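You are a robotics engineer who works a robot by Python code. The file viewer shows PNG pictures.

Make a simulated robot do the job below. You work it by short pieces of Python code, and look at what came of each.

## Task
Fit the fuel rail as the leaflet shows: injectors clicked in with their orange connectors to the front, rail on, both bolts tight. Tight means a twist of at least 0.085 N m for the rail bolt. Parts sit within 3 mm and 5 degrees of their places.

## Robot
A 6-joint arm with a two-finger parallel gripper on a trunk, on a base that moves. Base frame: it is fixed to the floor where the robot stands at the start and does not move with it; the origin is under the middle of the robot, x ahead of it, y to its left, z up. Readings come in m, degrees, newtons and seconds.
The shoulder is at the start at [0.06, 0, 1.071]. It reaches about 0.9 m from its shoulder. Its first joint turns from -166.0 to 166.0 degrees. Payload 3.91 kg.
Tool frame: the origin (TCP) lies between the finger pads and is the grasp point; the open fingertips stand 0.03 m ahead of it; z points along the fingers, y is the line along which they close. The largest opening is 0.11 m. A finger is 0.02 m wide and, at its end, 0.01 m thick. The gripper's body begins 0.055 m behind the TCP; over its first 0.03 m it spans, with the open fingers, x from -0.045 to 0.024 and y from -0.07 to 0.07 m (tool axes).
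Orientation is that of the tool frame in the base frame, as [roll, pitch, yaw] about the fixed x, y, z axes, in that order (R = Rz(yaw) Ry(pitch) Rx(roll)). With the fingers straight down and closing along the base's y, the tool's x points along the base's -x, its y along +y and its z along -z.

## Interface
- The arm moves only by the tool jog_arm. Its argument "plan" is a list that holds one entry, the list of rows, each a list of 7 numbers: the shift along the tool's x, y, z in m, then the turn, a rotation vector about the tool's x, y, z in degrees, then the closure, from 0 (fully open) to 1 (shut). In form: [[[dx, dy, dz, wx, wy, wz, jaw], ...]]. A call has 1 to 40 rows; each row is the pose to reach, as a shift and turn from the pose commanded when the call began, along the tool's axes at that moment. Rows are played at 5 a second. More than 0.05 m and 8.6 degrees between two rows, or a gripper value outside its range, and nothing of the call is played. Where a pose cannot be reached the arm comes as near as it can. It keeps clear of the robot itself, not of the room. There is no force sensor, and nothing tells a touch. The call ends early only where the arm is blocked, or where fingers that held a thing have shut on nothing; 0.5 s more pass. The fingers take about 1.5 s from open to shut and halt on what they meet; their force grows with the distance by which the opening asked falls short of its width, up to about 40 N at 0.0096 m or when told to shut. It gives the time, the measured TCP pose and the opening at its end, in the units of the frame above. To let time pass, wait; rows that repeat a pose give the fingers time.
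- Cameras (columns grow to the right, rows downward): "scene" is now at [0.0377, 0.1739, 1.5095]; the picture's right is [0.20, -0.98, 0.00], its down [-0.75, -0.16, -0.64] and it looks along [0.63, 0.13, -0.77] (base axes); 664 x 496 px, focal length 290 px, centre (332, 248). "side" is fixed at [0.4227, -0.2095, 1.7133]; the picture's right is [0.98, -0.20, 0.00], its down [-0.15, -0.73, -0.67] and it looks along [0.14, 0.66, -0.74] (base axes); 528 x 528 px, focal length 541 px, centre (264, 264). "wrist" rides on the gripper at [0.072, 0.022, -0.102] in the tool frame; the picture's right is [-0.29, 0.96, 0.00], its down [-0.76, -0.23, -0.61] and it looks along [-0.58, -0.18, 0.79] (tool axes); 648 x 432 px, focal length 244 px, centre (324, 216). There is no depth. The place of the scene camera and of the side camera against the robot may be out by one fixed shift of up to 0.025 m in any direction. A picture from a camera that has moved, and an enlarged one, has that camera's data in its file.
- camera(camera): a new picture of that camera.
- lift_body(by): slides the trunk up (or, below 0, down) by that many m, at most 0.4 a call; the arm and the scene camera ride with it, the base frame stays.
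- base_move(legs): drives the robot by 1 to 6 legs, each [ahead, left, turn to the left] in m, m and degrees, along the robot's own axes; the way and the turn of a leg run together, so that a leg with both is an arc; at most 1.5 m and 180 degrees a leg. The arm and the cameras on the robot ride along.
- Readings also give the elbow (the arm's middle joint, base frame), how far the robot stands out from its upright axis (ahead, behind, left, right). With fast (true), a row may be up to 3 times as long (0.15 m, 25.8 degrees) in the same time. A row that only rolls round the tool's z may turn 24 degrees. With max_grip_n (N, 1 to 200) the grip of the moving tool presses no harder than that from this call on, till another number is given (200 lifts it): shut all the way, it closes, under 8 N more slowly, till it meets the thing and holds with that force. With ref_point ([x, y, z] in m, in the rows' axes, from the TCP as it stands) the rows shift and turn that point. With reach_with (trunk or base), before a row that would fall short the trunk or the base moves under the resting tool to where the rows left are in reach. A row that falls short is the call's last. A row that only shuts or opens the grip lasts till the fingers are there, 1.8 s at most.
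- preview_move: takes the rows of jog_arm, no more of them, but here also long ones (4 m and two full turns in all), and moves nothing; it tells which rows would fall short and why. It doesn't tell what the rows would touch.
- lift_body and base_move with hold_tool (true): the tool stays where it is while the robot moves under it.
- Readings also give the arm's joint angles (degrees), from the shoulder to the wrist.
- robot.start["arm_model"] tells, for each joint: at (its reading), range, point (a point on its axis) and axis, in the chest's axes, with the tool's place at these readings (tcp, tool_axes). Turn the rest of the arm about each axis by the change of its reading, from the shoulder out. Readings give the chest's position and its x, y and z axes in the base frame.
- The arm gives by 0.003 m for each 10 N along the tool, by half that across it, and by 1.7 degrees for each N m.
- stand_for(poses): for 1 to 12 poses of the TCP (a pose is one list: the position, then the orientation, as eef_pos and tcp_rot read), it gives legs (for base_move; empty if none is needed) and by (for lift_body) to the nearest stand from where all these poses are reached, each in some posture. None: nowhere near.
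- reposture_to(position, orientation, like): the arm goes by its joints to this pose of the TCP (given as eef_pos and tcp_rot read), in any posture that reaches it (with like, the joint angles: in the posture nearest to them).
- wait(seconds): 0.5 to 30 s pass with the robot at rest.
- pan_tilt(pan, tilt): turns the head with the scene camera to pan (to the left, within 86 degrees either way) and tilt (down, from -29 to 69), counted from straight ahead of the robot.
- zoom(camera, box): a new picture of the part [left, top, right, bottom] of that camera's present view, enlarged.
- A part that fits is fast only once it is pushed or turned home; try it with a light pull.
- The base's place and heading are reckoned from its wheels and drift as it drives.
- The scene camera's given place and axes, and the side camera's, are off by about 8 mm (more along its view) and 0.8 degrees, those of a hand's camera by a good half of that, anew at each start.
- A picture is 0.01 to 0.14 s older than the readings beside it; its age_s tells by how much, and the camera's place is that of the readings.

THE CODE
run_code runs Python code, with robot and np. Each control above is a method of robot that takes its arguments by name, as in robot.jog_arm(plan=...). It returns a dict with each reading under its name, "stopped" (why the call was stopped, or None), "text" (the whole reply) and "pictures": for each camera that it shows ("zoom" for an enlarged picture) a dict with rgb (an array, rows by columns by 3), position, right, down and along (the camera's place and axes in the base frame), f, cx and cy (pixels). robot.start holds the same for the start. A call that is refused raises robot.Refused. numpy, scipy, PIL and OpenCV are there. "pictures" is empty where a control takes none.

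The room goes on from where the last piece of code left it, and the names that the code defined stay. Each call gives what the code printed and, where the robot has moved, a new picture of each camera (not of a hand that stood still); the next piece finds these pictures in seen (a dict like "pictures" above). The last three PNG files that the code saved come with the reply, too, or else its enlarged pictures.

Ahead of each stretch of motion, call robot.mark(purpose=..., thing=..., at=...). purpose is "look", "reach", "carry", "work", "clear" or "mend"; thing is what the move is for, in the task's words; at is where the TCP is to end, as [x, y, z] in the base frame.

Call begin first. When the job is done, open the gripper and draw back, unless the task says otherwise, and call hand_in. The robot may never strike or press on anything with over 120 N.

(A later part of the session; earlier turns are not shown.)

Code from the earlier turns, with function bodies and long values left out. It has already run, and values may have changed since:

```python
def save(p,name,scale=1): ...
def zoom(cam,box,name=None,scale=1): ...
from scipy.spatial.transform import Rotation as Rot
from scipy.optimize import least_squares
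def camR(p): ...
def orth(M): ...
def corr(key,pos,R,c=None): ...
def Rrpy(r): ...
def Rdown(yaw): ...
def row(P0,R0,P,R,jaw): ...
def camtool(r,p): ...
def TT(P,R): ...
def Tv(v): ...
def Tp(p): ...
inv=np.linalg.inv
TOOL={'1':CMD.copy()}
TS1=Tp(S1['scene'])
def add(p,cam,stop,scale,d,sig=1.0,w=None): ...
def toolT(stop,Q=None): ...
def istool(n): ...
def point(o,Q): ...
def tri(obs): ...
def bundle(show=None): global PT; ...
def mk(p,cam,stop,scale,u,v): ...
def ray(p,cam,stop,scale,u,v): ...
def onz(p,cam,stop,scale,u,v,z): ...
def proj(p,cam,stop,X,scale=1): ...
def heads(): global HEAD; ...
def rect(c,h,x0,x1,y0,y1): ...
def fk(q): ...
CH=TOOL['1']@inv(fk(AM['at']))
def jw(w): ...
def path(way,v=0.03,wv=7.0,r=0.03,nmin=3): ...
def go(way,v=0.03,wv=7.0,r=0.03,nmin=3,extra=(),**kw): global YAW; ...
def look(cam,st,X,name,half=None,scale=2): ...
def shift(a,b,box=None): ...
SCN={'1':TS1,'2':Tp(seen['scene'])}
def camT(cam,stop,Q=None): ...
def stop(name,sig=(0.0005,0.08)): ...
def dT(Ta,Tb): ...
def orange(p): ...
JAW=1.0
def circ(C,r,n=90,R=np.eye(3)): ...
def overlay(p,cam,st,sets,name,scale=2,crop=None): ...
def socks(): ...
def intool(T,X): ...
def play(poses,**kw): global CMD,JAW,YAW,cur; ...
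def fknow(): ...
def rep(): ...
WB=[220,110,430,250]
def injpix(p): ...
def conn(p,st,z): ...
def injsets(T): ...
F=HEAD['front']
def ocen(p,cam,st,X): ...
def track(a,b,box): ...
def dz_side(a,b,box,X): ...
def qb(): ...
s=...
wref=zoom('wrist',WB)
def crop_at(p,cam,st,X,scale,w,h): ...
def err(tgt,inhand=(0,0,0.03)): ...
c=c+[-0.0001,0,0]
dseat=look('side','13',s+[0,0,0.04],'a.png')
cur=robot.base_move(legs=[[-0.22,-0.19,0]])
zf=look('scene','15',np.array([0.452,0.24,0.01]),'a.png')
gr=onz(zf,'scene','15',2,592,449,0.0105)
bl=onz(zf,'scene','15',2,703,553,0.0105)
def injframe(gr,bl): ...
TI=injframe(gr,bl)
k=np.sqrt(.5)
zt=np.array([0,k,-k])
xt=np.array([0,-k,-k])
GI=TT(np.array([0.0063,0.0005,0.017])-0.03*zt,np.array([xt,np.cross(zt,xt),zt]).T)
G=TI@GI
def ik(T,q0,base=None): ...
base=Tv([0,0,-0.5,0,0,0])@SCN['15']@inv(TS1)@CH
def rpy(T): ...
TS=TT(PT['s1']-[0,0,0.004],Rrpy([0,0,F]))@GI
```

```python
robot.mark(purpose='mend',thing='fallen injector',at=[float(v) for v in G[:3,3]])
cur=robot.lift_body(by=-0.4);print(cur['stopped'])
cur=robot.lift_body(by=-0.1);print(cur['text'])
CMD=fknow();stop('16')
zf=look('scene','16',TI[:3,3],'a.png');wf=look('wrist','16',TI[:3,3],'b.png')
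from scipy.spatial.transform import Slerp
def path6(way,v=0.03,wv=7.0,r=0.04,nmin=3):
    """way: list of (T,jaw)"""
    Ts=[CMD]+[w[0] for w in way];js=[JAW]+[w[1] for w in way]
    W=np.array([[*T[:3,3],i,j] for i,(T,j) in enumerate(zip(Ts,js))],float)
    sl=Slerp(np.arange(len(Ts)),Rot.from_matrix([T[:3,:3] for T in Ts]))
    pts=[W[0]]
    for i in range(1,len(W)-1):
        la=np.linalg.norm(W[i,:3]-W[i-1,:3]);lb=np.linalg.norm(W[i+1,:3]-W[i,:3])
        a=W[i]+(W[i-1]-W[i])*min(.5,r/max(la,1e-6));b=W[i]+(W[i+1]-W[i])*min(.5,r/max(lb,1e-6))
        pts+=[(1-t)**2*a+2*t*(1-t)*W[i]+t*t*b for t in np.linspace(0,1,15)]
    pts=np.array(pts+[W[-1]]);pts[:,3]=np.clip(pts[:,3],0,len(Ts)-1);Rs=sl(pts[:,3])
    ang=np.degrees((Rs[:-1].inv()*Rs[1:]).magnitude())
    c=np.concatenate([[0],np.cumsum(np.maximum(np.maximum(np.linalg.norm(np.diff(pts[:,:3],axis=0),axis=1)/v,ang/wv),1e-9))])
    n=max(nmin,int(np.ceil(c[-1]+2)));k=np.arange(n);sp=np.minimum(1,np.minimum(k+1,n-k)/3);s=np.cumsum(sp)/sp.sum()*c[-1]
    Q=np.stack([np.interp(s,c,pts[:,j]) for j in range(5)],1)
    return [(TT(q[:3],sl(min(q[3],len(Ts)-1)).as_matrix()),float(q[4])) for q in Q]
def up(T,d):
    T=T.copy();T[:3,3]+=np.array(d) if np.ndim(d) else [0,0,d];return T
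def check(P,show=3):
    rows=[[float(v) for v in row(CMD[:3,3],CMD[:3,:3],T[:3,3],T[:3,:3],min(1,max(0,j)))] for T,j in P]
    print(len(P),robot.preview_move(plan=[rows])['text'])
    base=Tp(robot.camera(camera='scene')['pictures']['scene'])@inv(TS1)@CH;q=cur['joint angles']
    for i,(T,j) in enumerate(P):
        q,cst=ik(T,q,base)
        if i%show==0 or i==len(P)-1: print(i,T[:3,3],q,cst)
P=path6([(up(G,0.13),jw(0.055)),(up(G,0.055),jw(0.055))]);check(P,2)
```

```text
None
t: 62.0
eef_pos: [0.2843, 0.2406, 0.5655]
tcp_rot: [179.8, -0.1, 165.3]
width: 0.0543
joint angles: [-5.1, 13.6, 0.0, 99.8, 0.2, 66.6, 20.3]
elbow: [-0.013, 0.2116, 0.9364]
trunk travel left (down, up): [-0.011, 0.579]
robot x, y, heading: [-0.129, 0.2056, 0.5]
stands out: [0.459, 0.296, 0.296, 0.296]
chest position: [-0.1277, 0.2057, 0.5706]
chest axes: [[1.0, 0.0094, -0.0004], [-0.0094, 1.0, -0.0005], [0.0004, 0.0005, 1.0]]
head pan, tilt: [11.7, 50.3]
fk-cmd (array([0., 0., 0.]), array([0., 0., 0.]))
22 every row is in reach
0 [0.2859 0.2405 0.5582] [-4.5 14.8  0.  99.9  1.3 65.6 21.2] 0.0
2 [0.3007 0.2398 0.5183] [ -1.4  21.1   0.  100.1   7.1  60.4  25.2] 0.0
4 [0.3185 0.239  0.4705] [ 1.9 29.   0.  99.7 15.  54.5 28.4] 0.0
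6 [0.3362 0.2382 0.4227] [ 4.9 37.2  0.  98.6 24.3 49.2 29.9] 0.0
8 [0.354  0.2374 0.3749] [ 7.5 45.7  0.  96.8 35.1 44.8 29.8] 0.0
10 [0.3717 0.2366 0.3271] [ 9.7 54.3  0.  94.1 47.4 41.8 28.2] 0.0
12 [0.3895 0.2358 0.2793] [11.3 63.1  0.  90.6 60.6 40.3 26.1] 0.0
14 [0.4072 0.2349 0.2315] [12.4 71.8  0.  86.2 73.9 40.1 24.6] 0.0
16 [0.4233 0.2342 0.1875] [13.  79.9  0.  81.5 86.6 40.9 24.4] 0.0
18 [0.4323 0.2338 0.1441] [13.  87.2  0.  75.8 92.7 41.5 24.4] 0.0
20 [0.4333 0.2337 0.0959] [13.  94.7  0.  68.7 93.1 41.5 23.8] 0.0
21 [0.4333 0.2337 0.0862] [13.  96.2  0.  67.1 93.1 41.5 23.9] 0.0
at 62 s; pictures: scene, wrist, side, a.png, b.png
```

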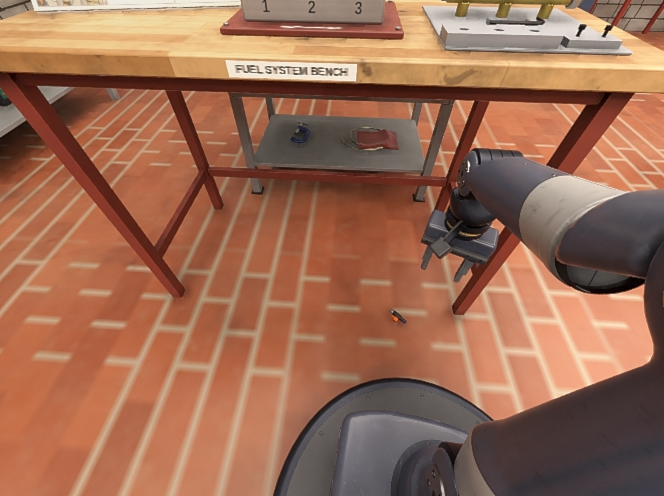

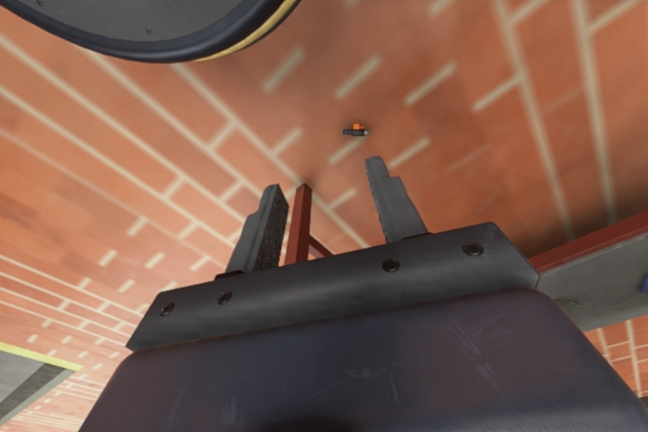

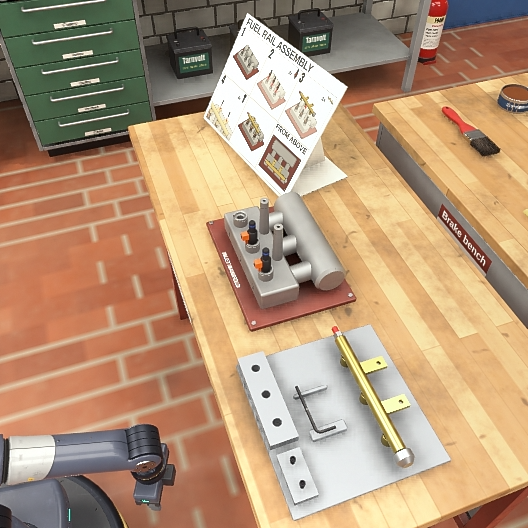

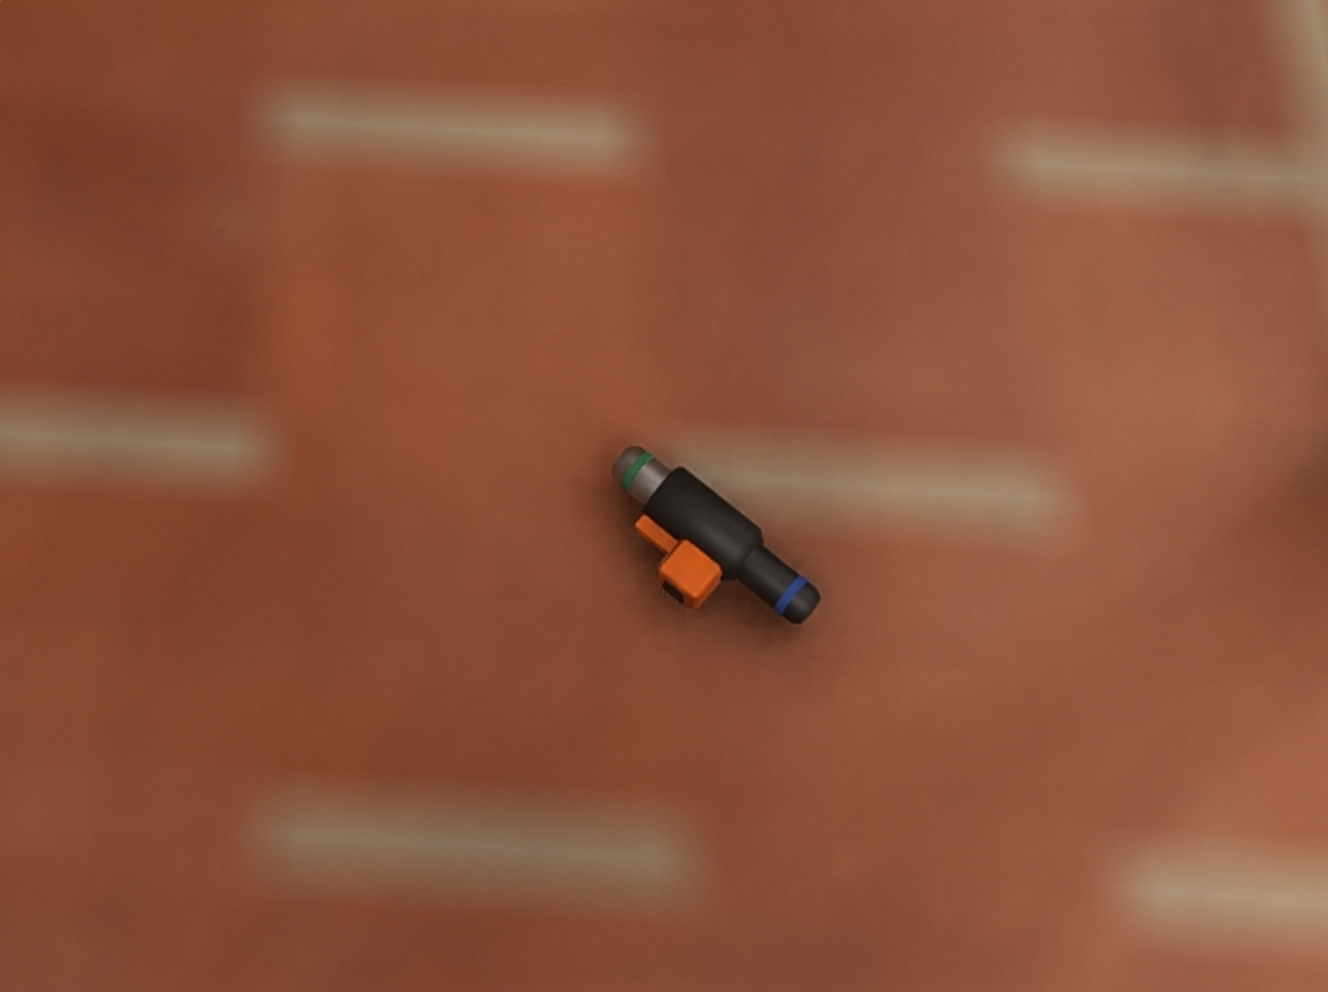

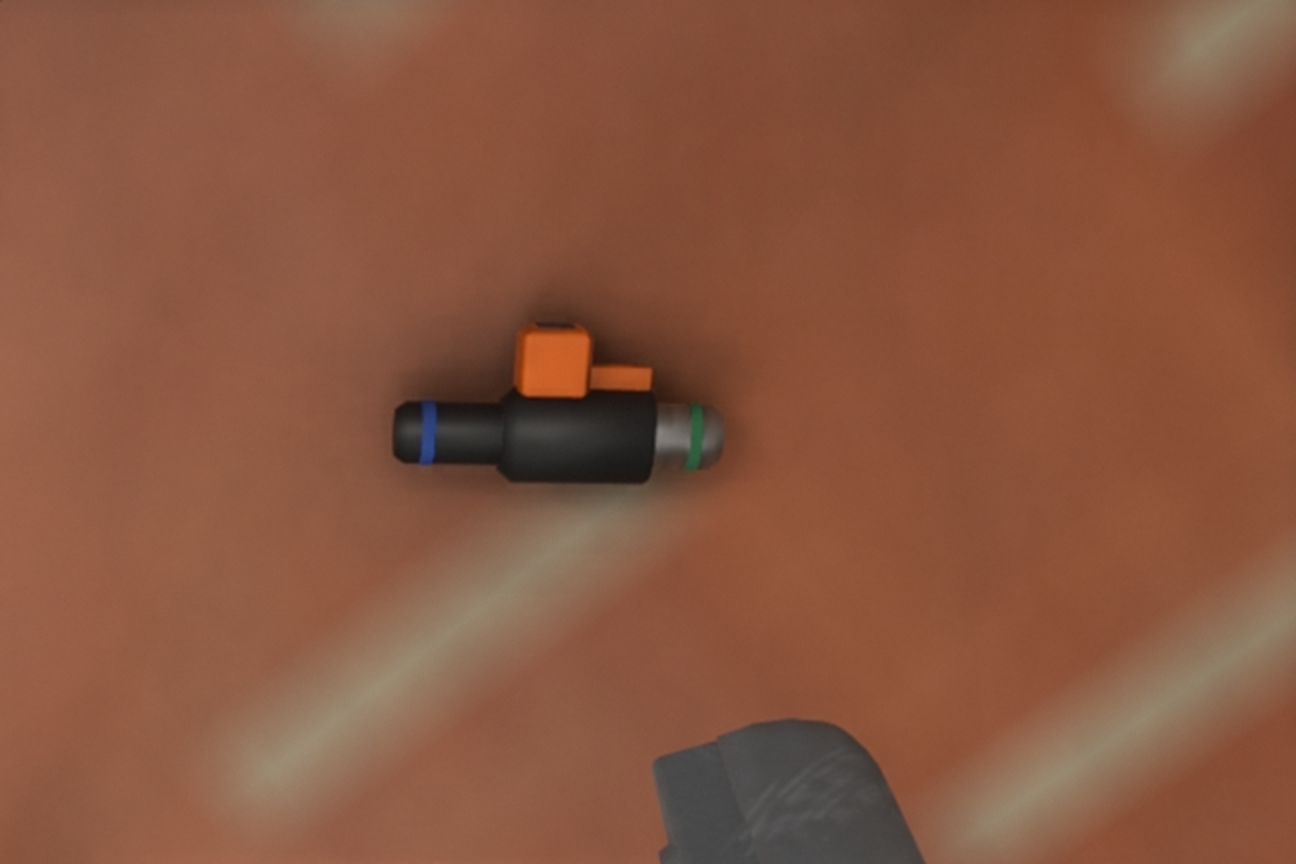

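```python
print(tri([mk(zf,'scene','16',2,638,470),mk(wf,'wrist','16',2,694,437)]),tri([mk(zf,'scene','16',2,792,595),mk(wf,'wrist','16',2,427,432)]))
g1,b1_=onz(zf,'scene','16',2,638,470,0.0105),onz(zf,'scene','16',2,792,595,0.0105)
g2,b2_=onz(wf,'wrist','16',2,694,437,0.0105),onz(wf,'wrist','16',2,427,432,0.0105);print(g1,g2,b1_,b2_)
TI=injframe((g1+g2)/2,(b1_+b2_)/2);G=TI@GI;print(G)
play(path6([(up(G,0.13),jw(0.055)),(up(G,0.035),jw(0.055))]))
stop('17')
wf2=look('wrist','17',(TI@[0,0,0.02,1])[:3],'a.png',half=110);zf2=look('scene','17',TI[:3,3],'b.png')
```

```text
[0.4675 0.2702 0.0089] [0.4346 0.2194 0.0091]
[0.4665 0.2703 0.0105] [0.4669 0.2704 0.0105] [0.4339 0.2197 0.0105] [0.4341 0.2195 0.0105]
len 0.06037305684841205
[[ 0.383   0.8407  0.383   0.4349]
 [ 0.5944 -0.5416  0.5944  0.2326]
 [ 0.7071  0.     -0.7071  0.0312]
 [ 0.      0.      0.      1.    ]]
t 67.3 cmd [0.4349 0.2326 0.0662] fk-cmd [-0.55  0.94  0.1 ] [ 0.01 -0.05  0.04] w 0.0543 q [13.0, 99.4, 0.0, 63.5, 92.4, 41.6, 24.4]
fk-cmd (array([-0.55,  0.94,  0.1 ]), array([ 0.01, -0.05,  0.04]))
at 67 s; pictures: scene, wrist, side, a.png, b.png
```

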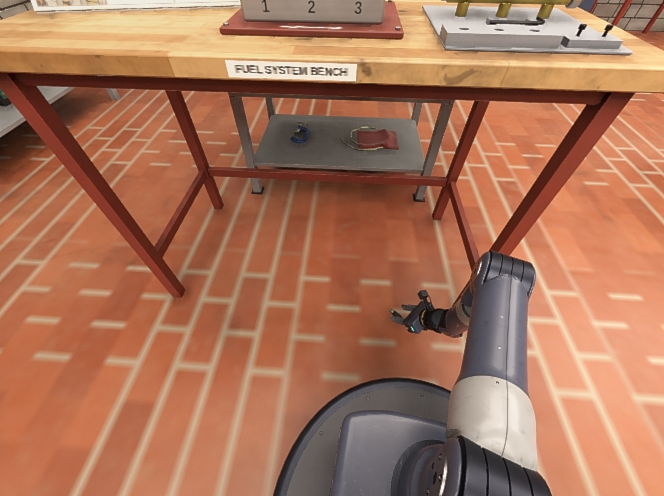

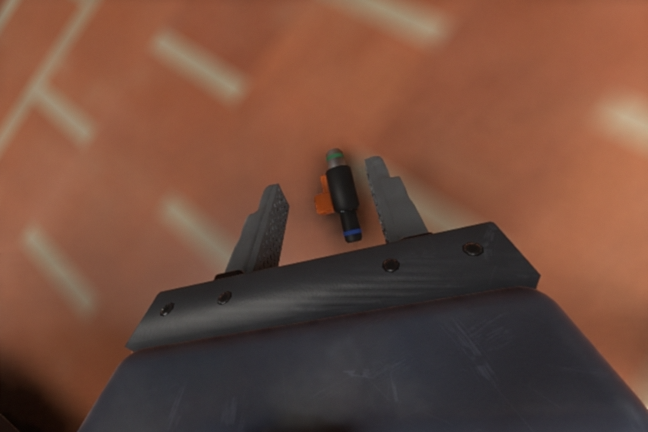

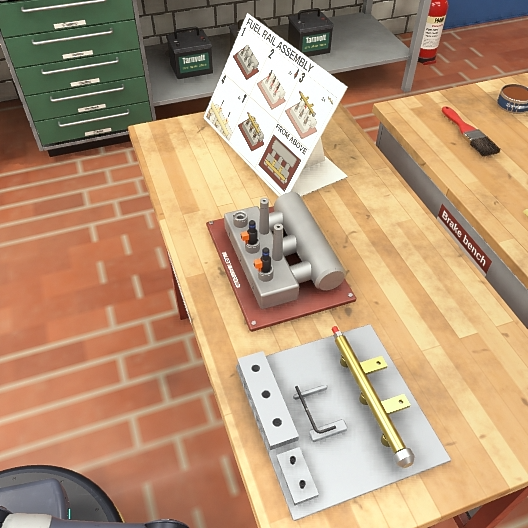

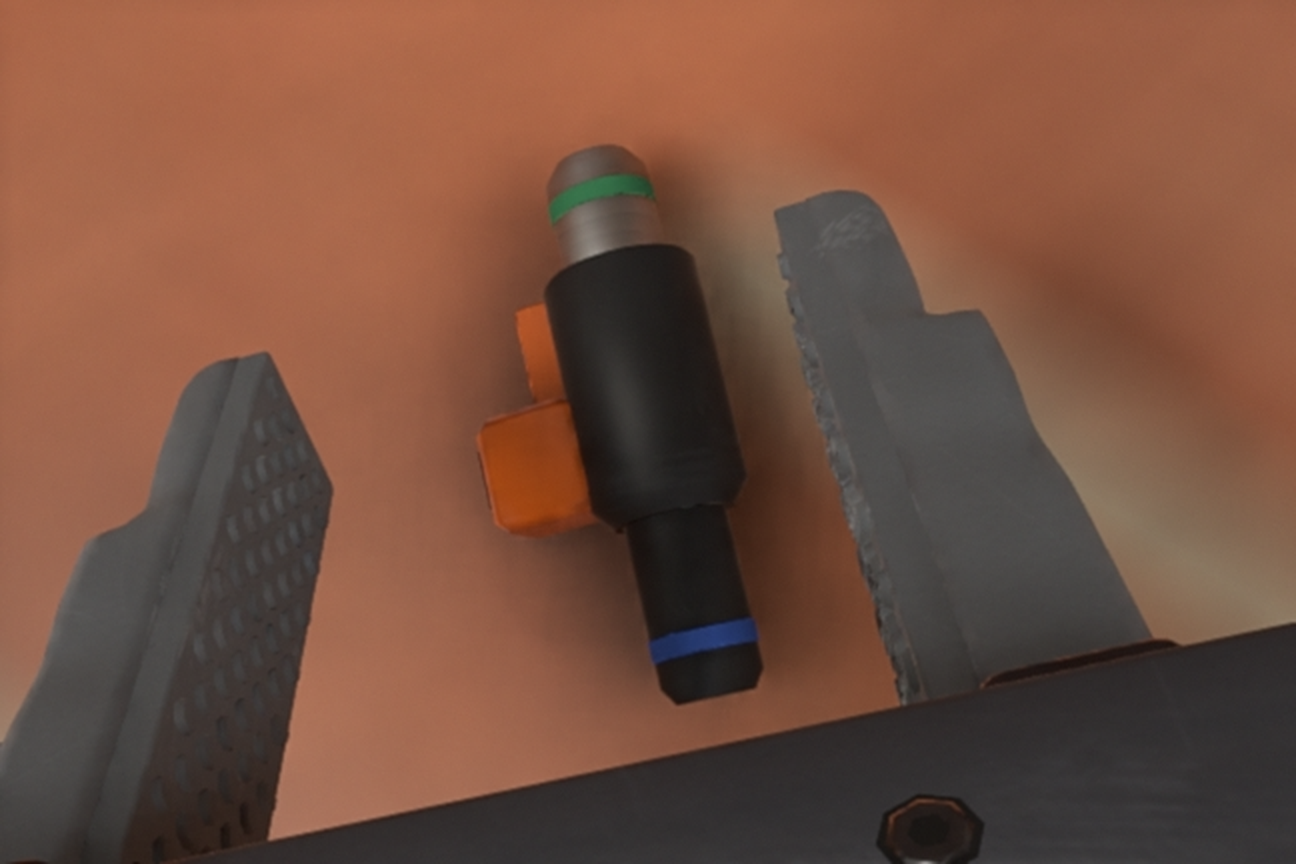

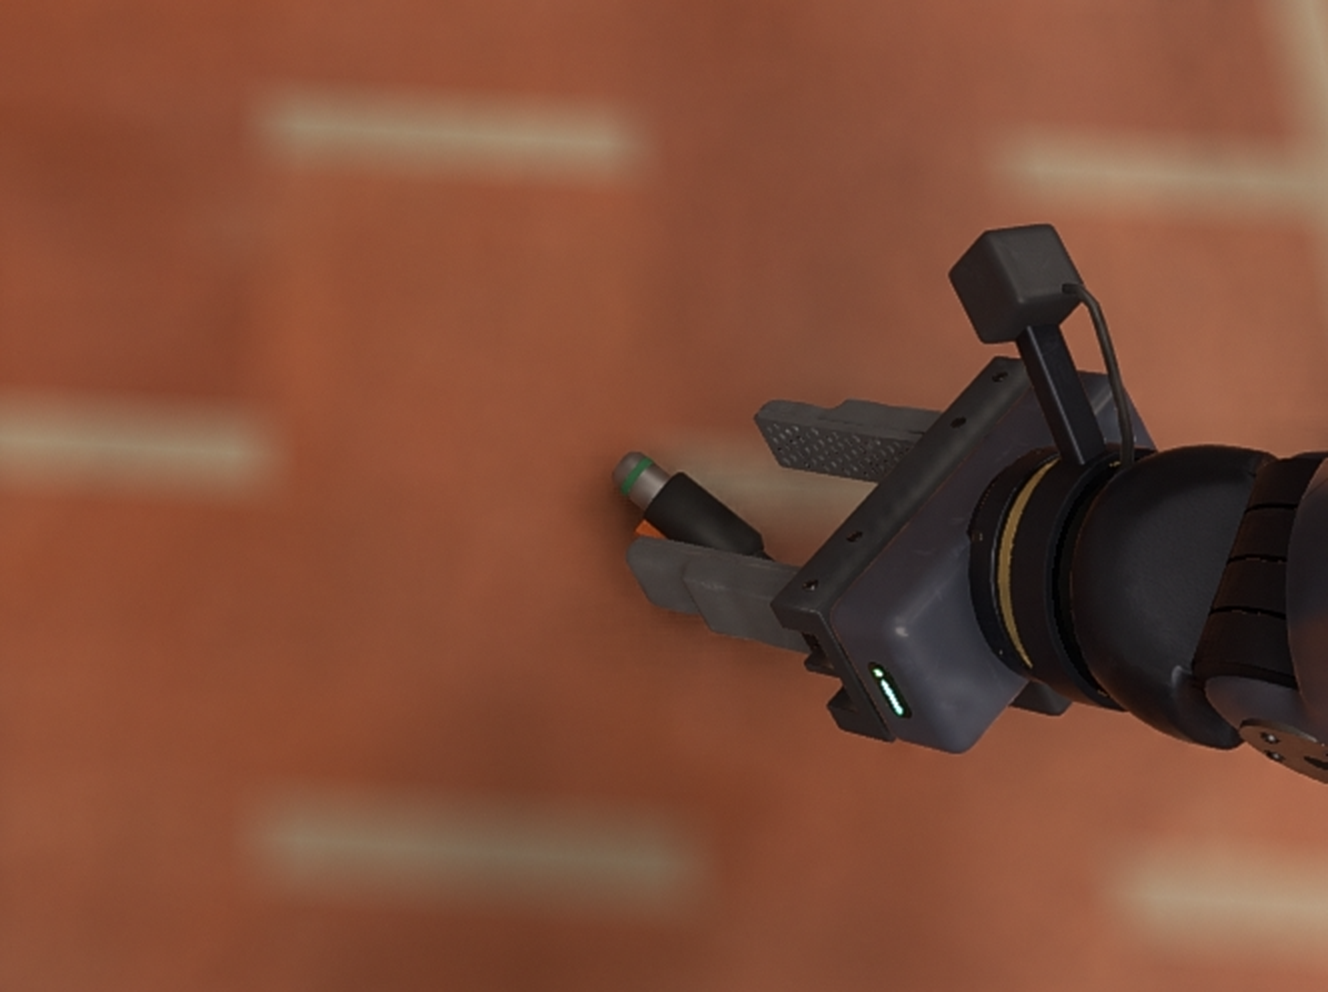

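```python
gr=tri([mk(zf,'scene','16',2,638,470),mk(wf,'wrist','16',2,694,437),mk(wf2,'wrist','17',2,602,201)]);bl=tri([mk(zf,'scene','16',2,792,595),mk(wf,'wrist','16',2,427,432),mk(wf2,'wrist','17',2,703.5,640.5)]);print(gr,bl)
for z in (0.007,0.009,0.0105,0.012):
    a_,b_=onz(wf2,'wrist','17',2,602,201,z),onz(wf2,'wrist','17',2,703.5,640.5,z);print(z,a_,b_,np.linalg.norm(a_-b_))
TI=injframe(onz(wf2,'wrist','17',2,602,201,0.0105),onz(wf2,'wrist','17',2,703.5,640.5,0.0105))
overlay(wf2,'wrist','17',injsets(TI),'a.png',2)
print(dT(TI@GI,G))
```

```text
[0.4673 0.2707 0.0105] [0.4349 0.2197 0.0088]
0.007 [0.4688 0.2729 0.007 ] [0.4353 0.2206 0.007 ] 0.06210560556858762
0.009 [0.4685 0.2722 0.009 ] [0.4353 0.2205 0.009 ] 0.061450485240409455
0.0105 [0.4683 0.2716 0.0105] [0.4354 0.2203 0.0105] 0.06095914499427587
0.012 [0.4681 0.2711 0.012 ] [0.4354 0.2202 0.012 ] 0.060467804748142256
len 0.06095914499427587
(array([1.48, 0.97, 0.  ]), array([-0.  , -0.  ,  0.09]))
at 67 s; pictures: a.png
```

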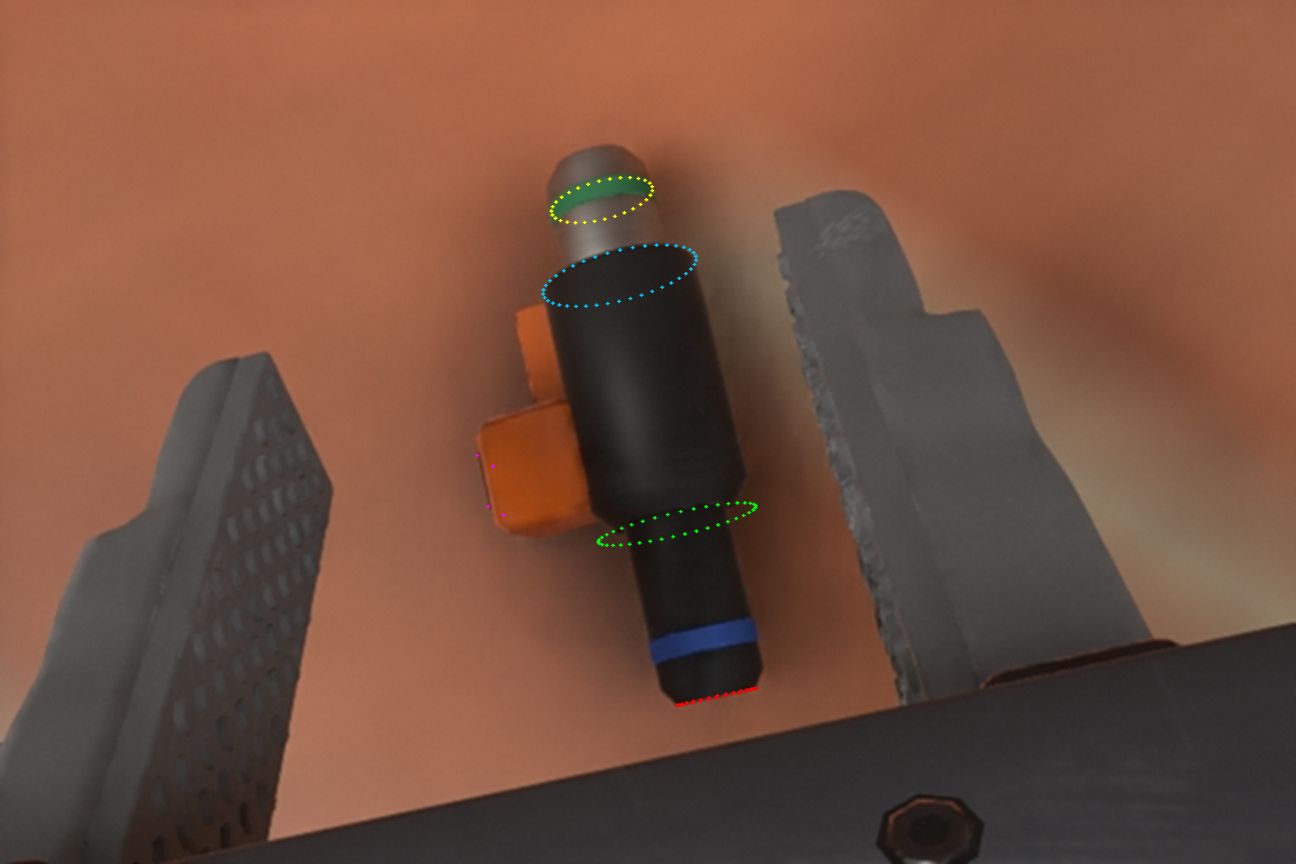

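```python
GI=TT(np.array([0.0065,0.0010,0.016])-0.03*zt,GI[:3,:3]);G=TI@GI
Gc=up(G,[0.0004,-0.0005,0])
play(path6([(Gc,jw(0.046))],v=0.01))
stop('18');print(dT(TOOL['18'],G))
if np.linalg.norm(TOOL['18'][:3,3]-G[:3,3])<0.002:
    play([(CMD,1.0)])
    wref=zoom('wrist',WB,'a.png',1.5)
    play(path6([(up(Gc,0.02),1.0)],v=0.008))
    w19=zoom('wrist',WB,'b.png',1.5)
```

```text
t 68.9 cmd [0.4372 0.2341 0.0307] fk-cmd [-0.34 -0.04 -0.49] [ 0.12  0.12 -0.02] w 0.0471 q [12.9, 105.4, 0.0, 56.1, 90.7, 41.6, 26.8]
fk-cmd (array([-0.34, -0.04, -0.49]), array([ 0.12,  0.12, -0.02]))
(array([ 0.06, -0.54, -0.49]), array([ 0.12,  0.12, -0.02]))
t 70.6 cmd [0.4372 0.2341 0.0307] fk-cmd [-0.34 -0.04 -0.49] [ 0.12  0.12 -0.02] w 0.0335 q [12.9, 105.4, 0.0, 56.1, 90.7, 41.6, 26.8]
t 72.1 cmd [0.4372 0.2341 0.0507] fk-cmd [-0.26  1.09 -0.91] [-0.    0.23 -0.08] w 0.0334 q [12.7, 102.1, 0.0, 60.0, 91.5, 41.4, 26.0]
at 72 s; pictures: scene, wrist, side, a.png, b.png
```

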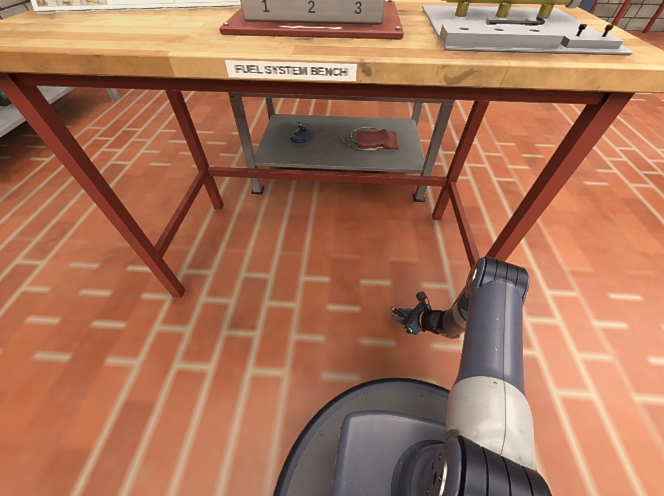

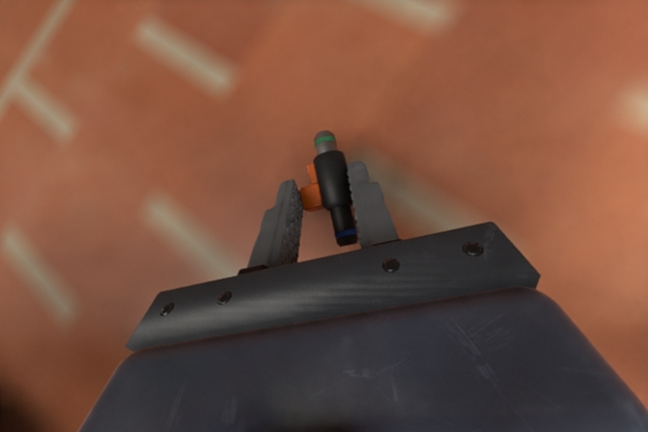

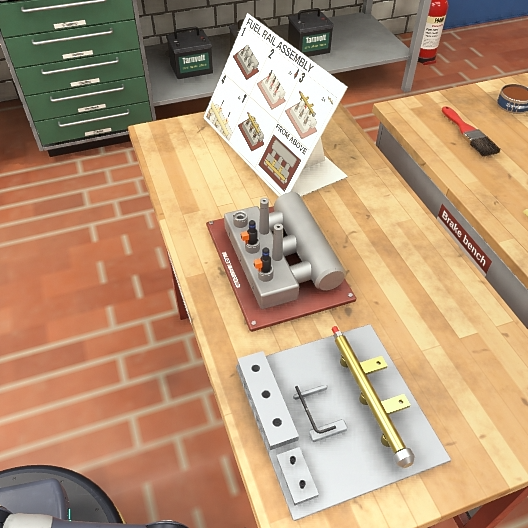

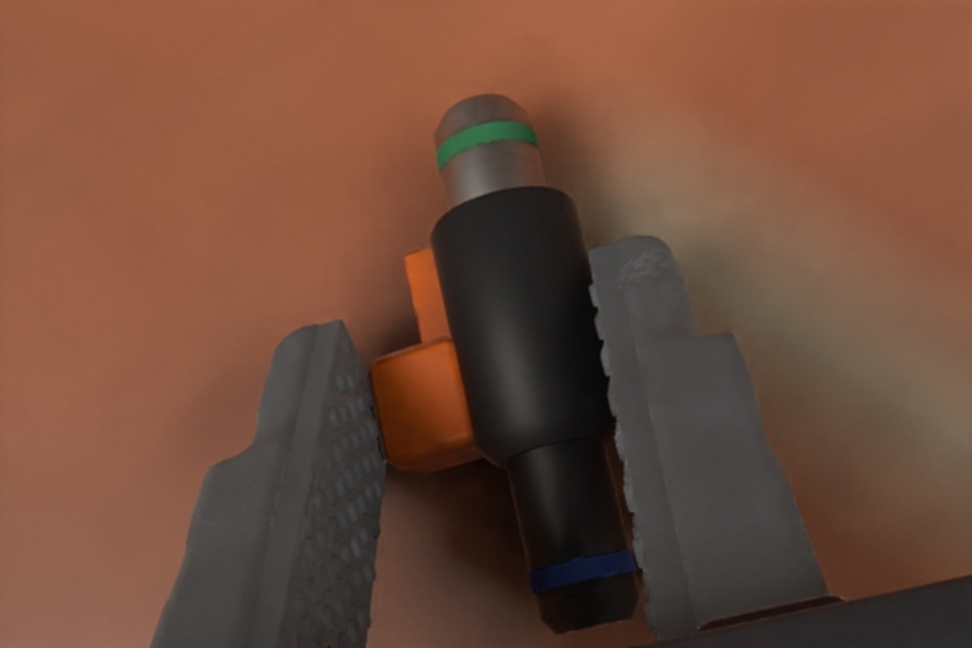

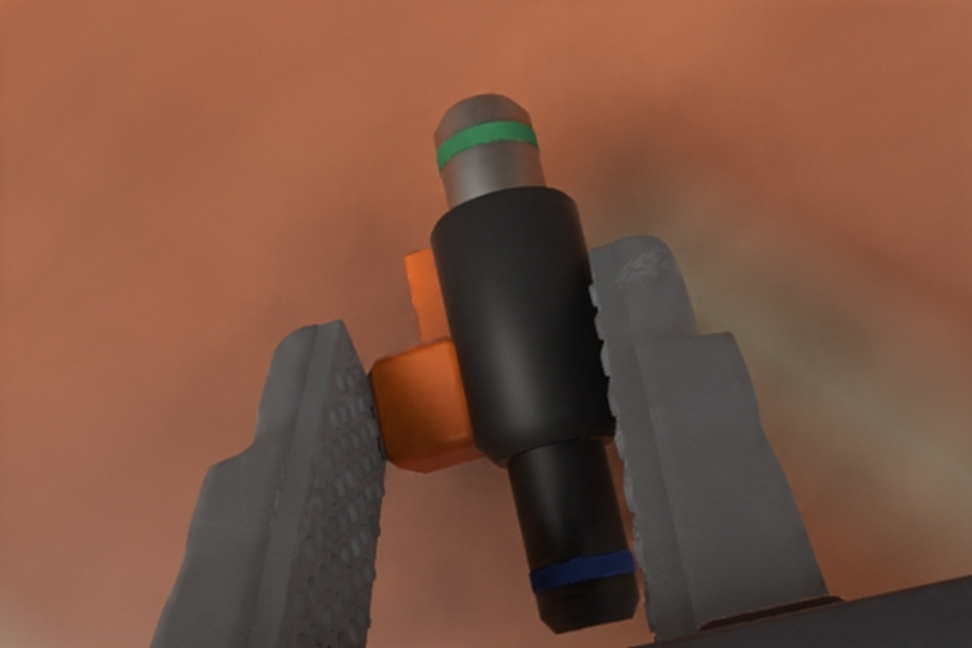

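```python
Tu=TT([0.26,0.28,0.58],(TT([0,0,0],Rrpy([0,0,F-9]))@GI)[:3,:3])
P=path6([(up(CMD,0.10),1.0),(Tu,1.0)],v=0.026,wv=6);check(P,2)
```

```text
25 every row is in reach
0 [0.4372 0.2341 0.059 ] [ 12.9 100.7   0.   61.6  91.7  41.5  25.4] 0.0
2 [0.4372 0.2341 0.1006] [12.9 94.1  0.  68.6 92.1 41.5 24.9] 0.0
4 [0.4333 0.2351 0.1502] [12.8 86.2  0.  76.4 92.2 41.5 24.9] 0.0
6 [0.421  0.2383 0.1901] [10.  77.1  0.  84.2 87.2 33.5 28.5] 0.0
8 [0.402  0.2432 0.2359] [ 6.1 66.9  0.  91.8 75.1 24.7 39.9] 0.0
10 [0.3831 0.2481 0.2818] [ 1.5 57.4  0.  97.  47.6 19.4 67.2] 0.0
12 [0.3641 0.253  0.3277] [ -3.5  48.9   0.  100.1  12.6  22.2 102.1] 0.0
14 [0.3452 0.2579 0.3736] [ -8.9  41.5   0.  101.5  -8.5  31.9 122.5] 0.0
16 [0.3263 0.2628 0.4194] [-14.5  35.5   0.  101.4 -18.9  44.4 131.5] 0.0
18 [0.3073 0.2677 0.4653] [-20.   30.8   0.  100.3 -25.1  57.7 135.2] 0.0
20 [0.2884 0.2726 0.5112] [-25.5  27.3   0.   98.7 -29.6  71.  136.1] 0.0
22 [0.2695 0.2775 0.5571] [-30.7  24.6   0.   96.8 -33.7  83.7 135.1] 0.0
24 [0.26 0.28 0.58] [-33.2  23.6   0.   96.  -35.8  89.9 134. ] 0.0
at 72 s; pictures: scene, wrist, side
```

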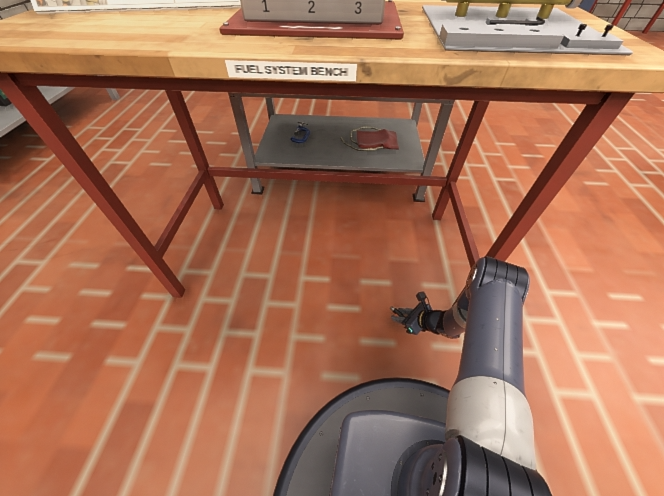

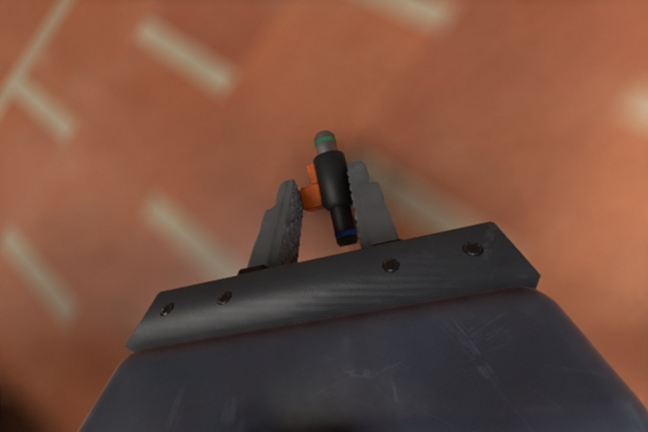

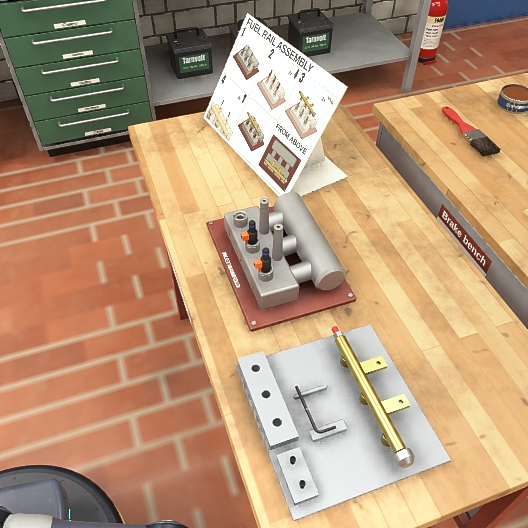

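```python
robot.mark(purpose='mend',thing='fallen injector',at=[0.26,0.28,1.08])
play(path6([(up(CMD,0.10),1.0),(Tu,1.0)],v=0.02,wv=5))
w20=zoom('wrist',WB,'a.png',1.5);tr=track(w19,w20,[290,70,365,130]),track(w19,w20,[250,225,320,310]);print(tr,cur['stands out'])
if np.linalg.norm(tr[0][0])<3 and cur['stands out'][0]<0.52:
    cur=robot.lift_body(by=0.4);print(cur['stopped'])
    cur=robot.lift_body(by=0.1);print(cur['text'])
    w21=zoom('wrist',WB,'b.png',1.5)
```

```text
t 79.5 cmd [0.26 0.28 0.58] fk-cmd [ 0.25  0.11 -0.24] [-0.16  0.2  -0.09] w 0.0334 q [-33.1, 23.8, 0.0, 95.8, -35.8, 90.0, 133.9]
((array([-0.992 ,  0.0321]), np.float32(0.58791196)), (array([-28.8226, -37.5394]), np.float32(0.67085814))) [0.448, 0.296, 0.296, 0.296]
None
t: 87.0
eef_pos: [0.2602, 0.281, 1.0798]
tcp_rot: [-179.8, 45.2, 89.6]
width: 0.0334
joint angles: [-33.2, 23.8, 0.0, 95.8, -35.8, 89.9, 134.0]
elbow: [0.032, 0.2699, 1.4181]
trunk travel left (down, up): [-0.511, 0.079]
robot x, y, heading: [-0.129, 0.2056, 0.5]
stands out: [0.447, 0.296, 0.296, 0.296]
chest position: [-0.127, 0.2058, 1.0712]
chest axes: [[1.0, 0.0094, -0.0005], [-0.0094, 1.0, -0.0009], [0.0005, 0.0009, 1.0]]
head pan, tilt: [11.7, 50.3]
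at 87 s; pictures: scene, wrist, side, a.png, b.png
```

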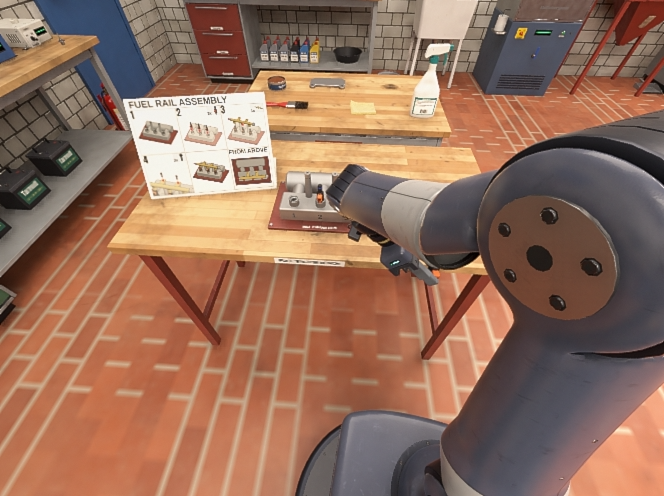

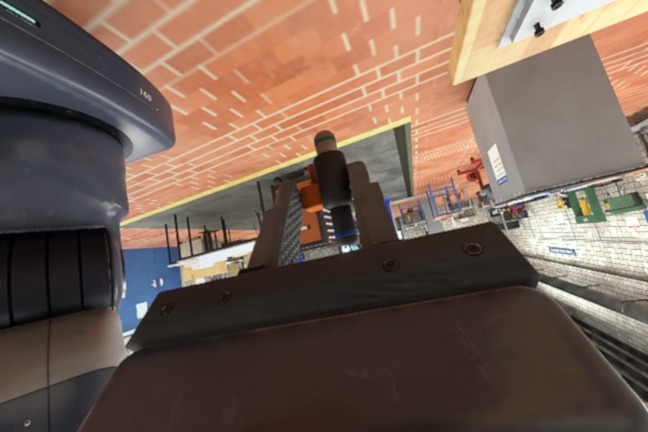

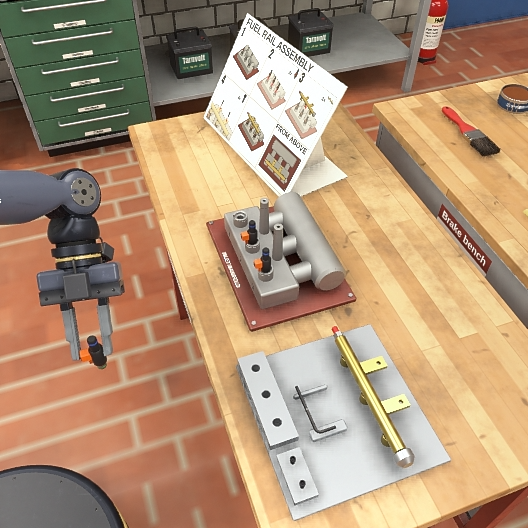

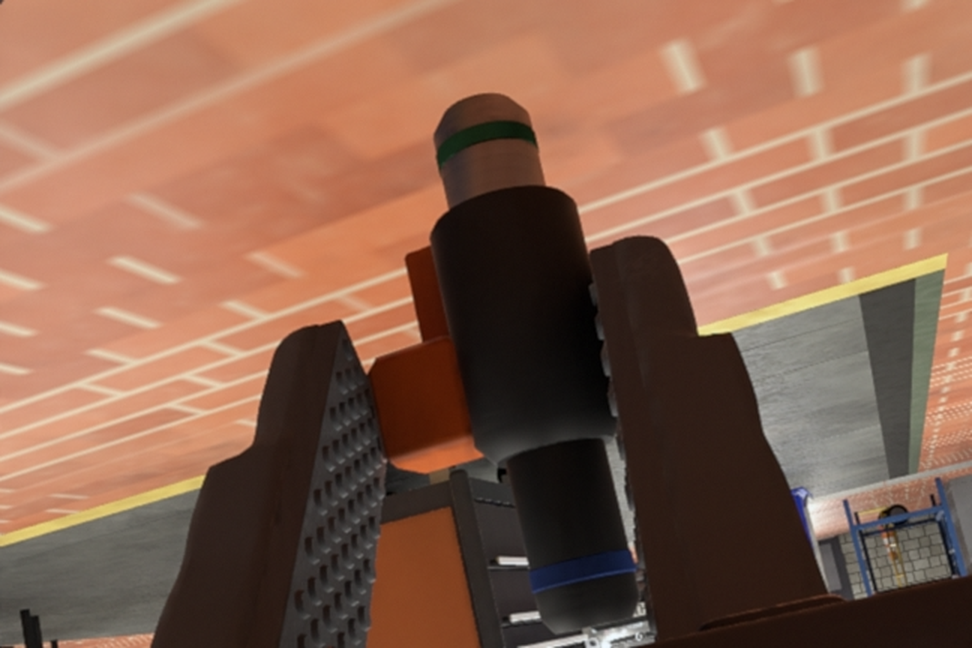

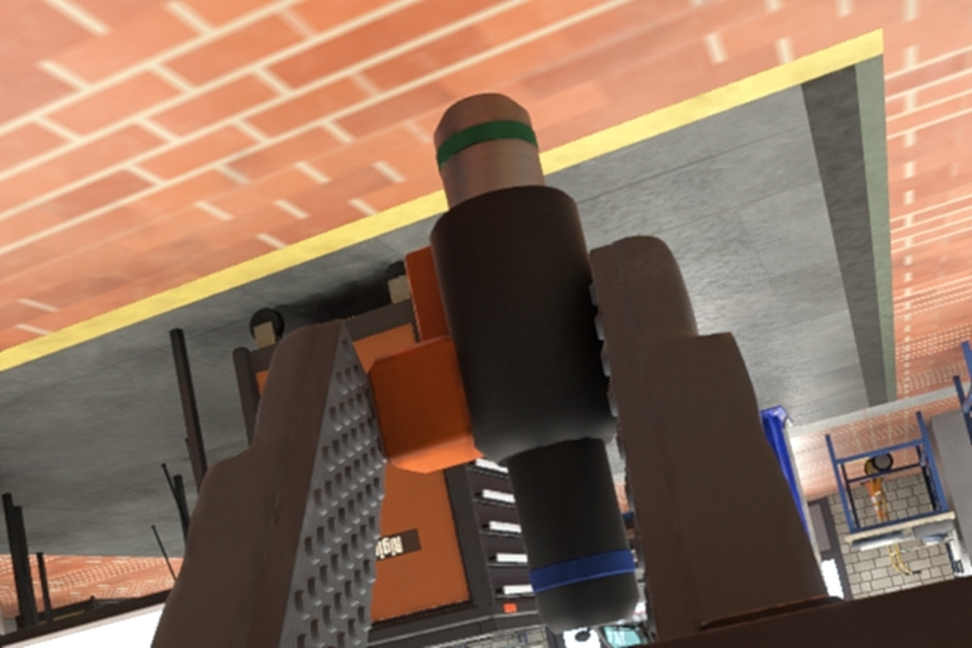

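```python
robot.mark(purpose='carry',thing='injector',at=[0.48,0.49,1.08])
cur=robot.base_move(legs=[[0.222,0.205,0]]);print(cur['text'])
CMD=fknow();stop('22')
d22=look('side','22',CMD[:3,3]+[0,0,0.0],'a.png',half=56)
s22=look('scene','22',CMD[:3,3]+[0,0,-0.02],'b.png')
w22=zoom('wrist',[300,0,648,232],'c.png',2)
```

```text
t: 89.1
eef_pos: [0.4773, 0.489, 1.0796]
tcp_rot: [-179.9, 45.0, 89.8]
width: 0.0334
joint angles: [-33.1, 23.6, 0.0, 96.0, -35.8, 89.8, 133.9]
elbow: [0.2452, 0.4781, 1.4173]
trunk travel left (down, up): [-0.511, 0.079]
robot x, y, heading: [0.0908, 0.412, 0.8]
stands out: [0.446, 0.296, 0.296, 0.296]
chest position: [0.0894, 0.4124, 1.0707]
chest axes: [[0.9999, 0.0153, 0.0], [-0.0153, 0.9999, -0.0005], [0.0, 0.0005, 1.0]]
head pan, tilt: [11.7, 50.3]
fk-cmd (array([0., 0., 0.]), array([0., 0., 0.]))
at 89 s; pictures: scene, wrist, side, a.png, b.png, c.png
```

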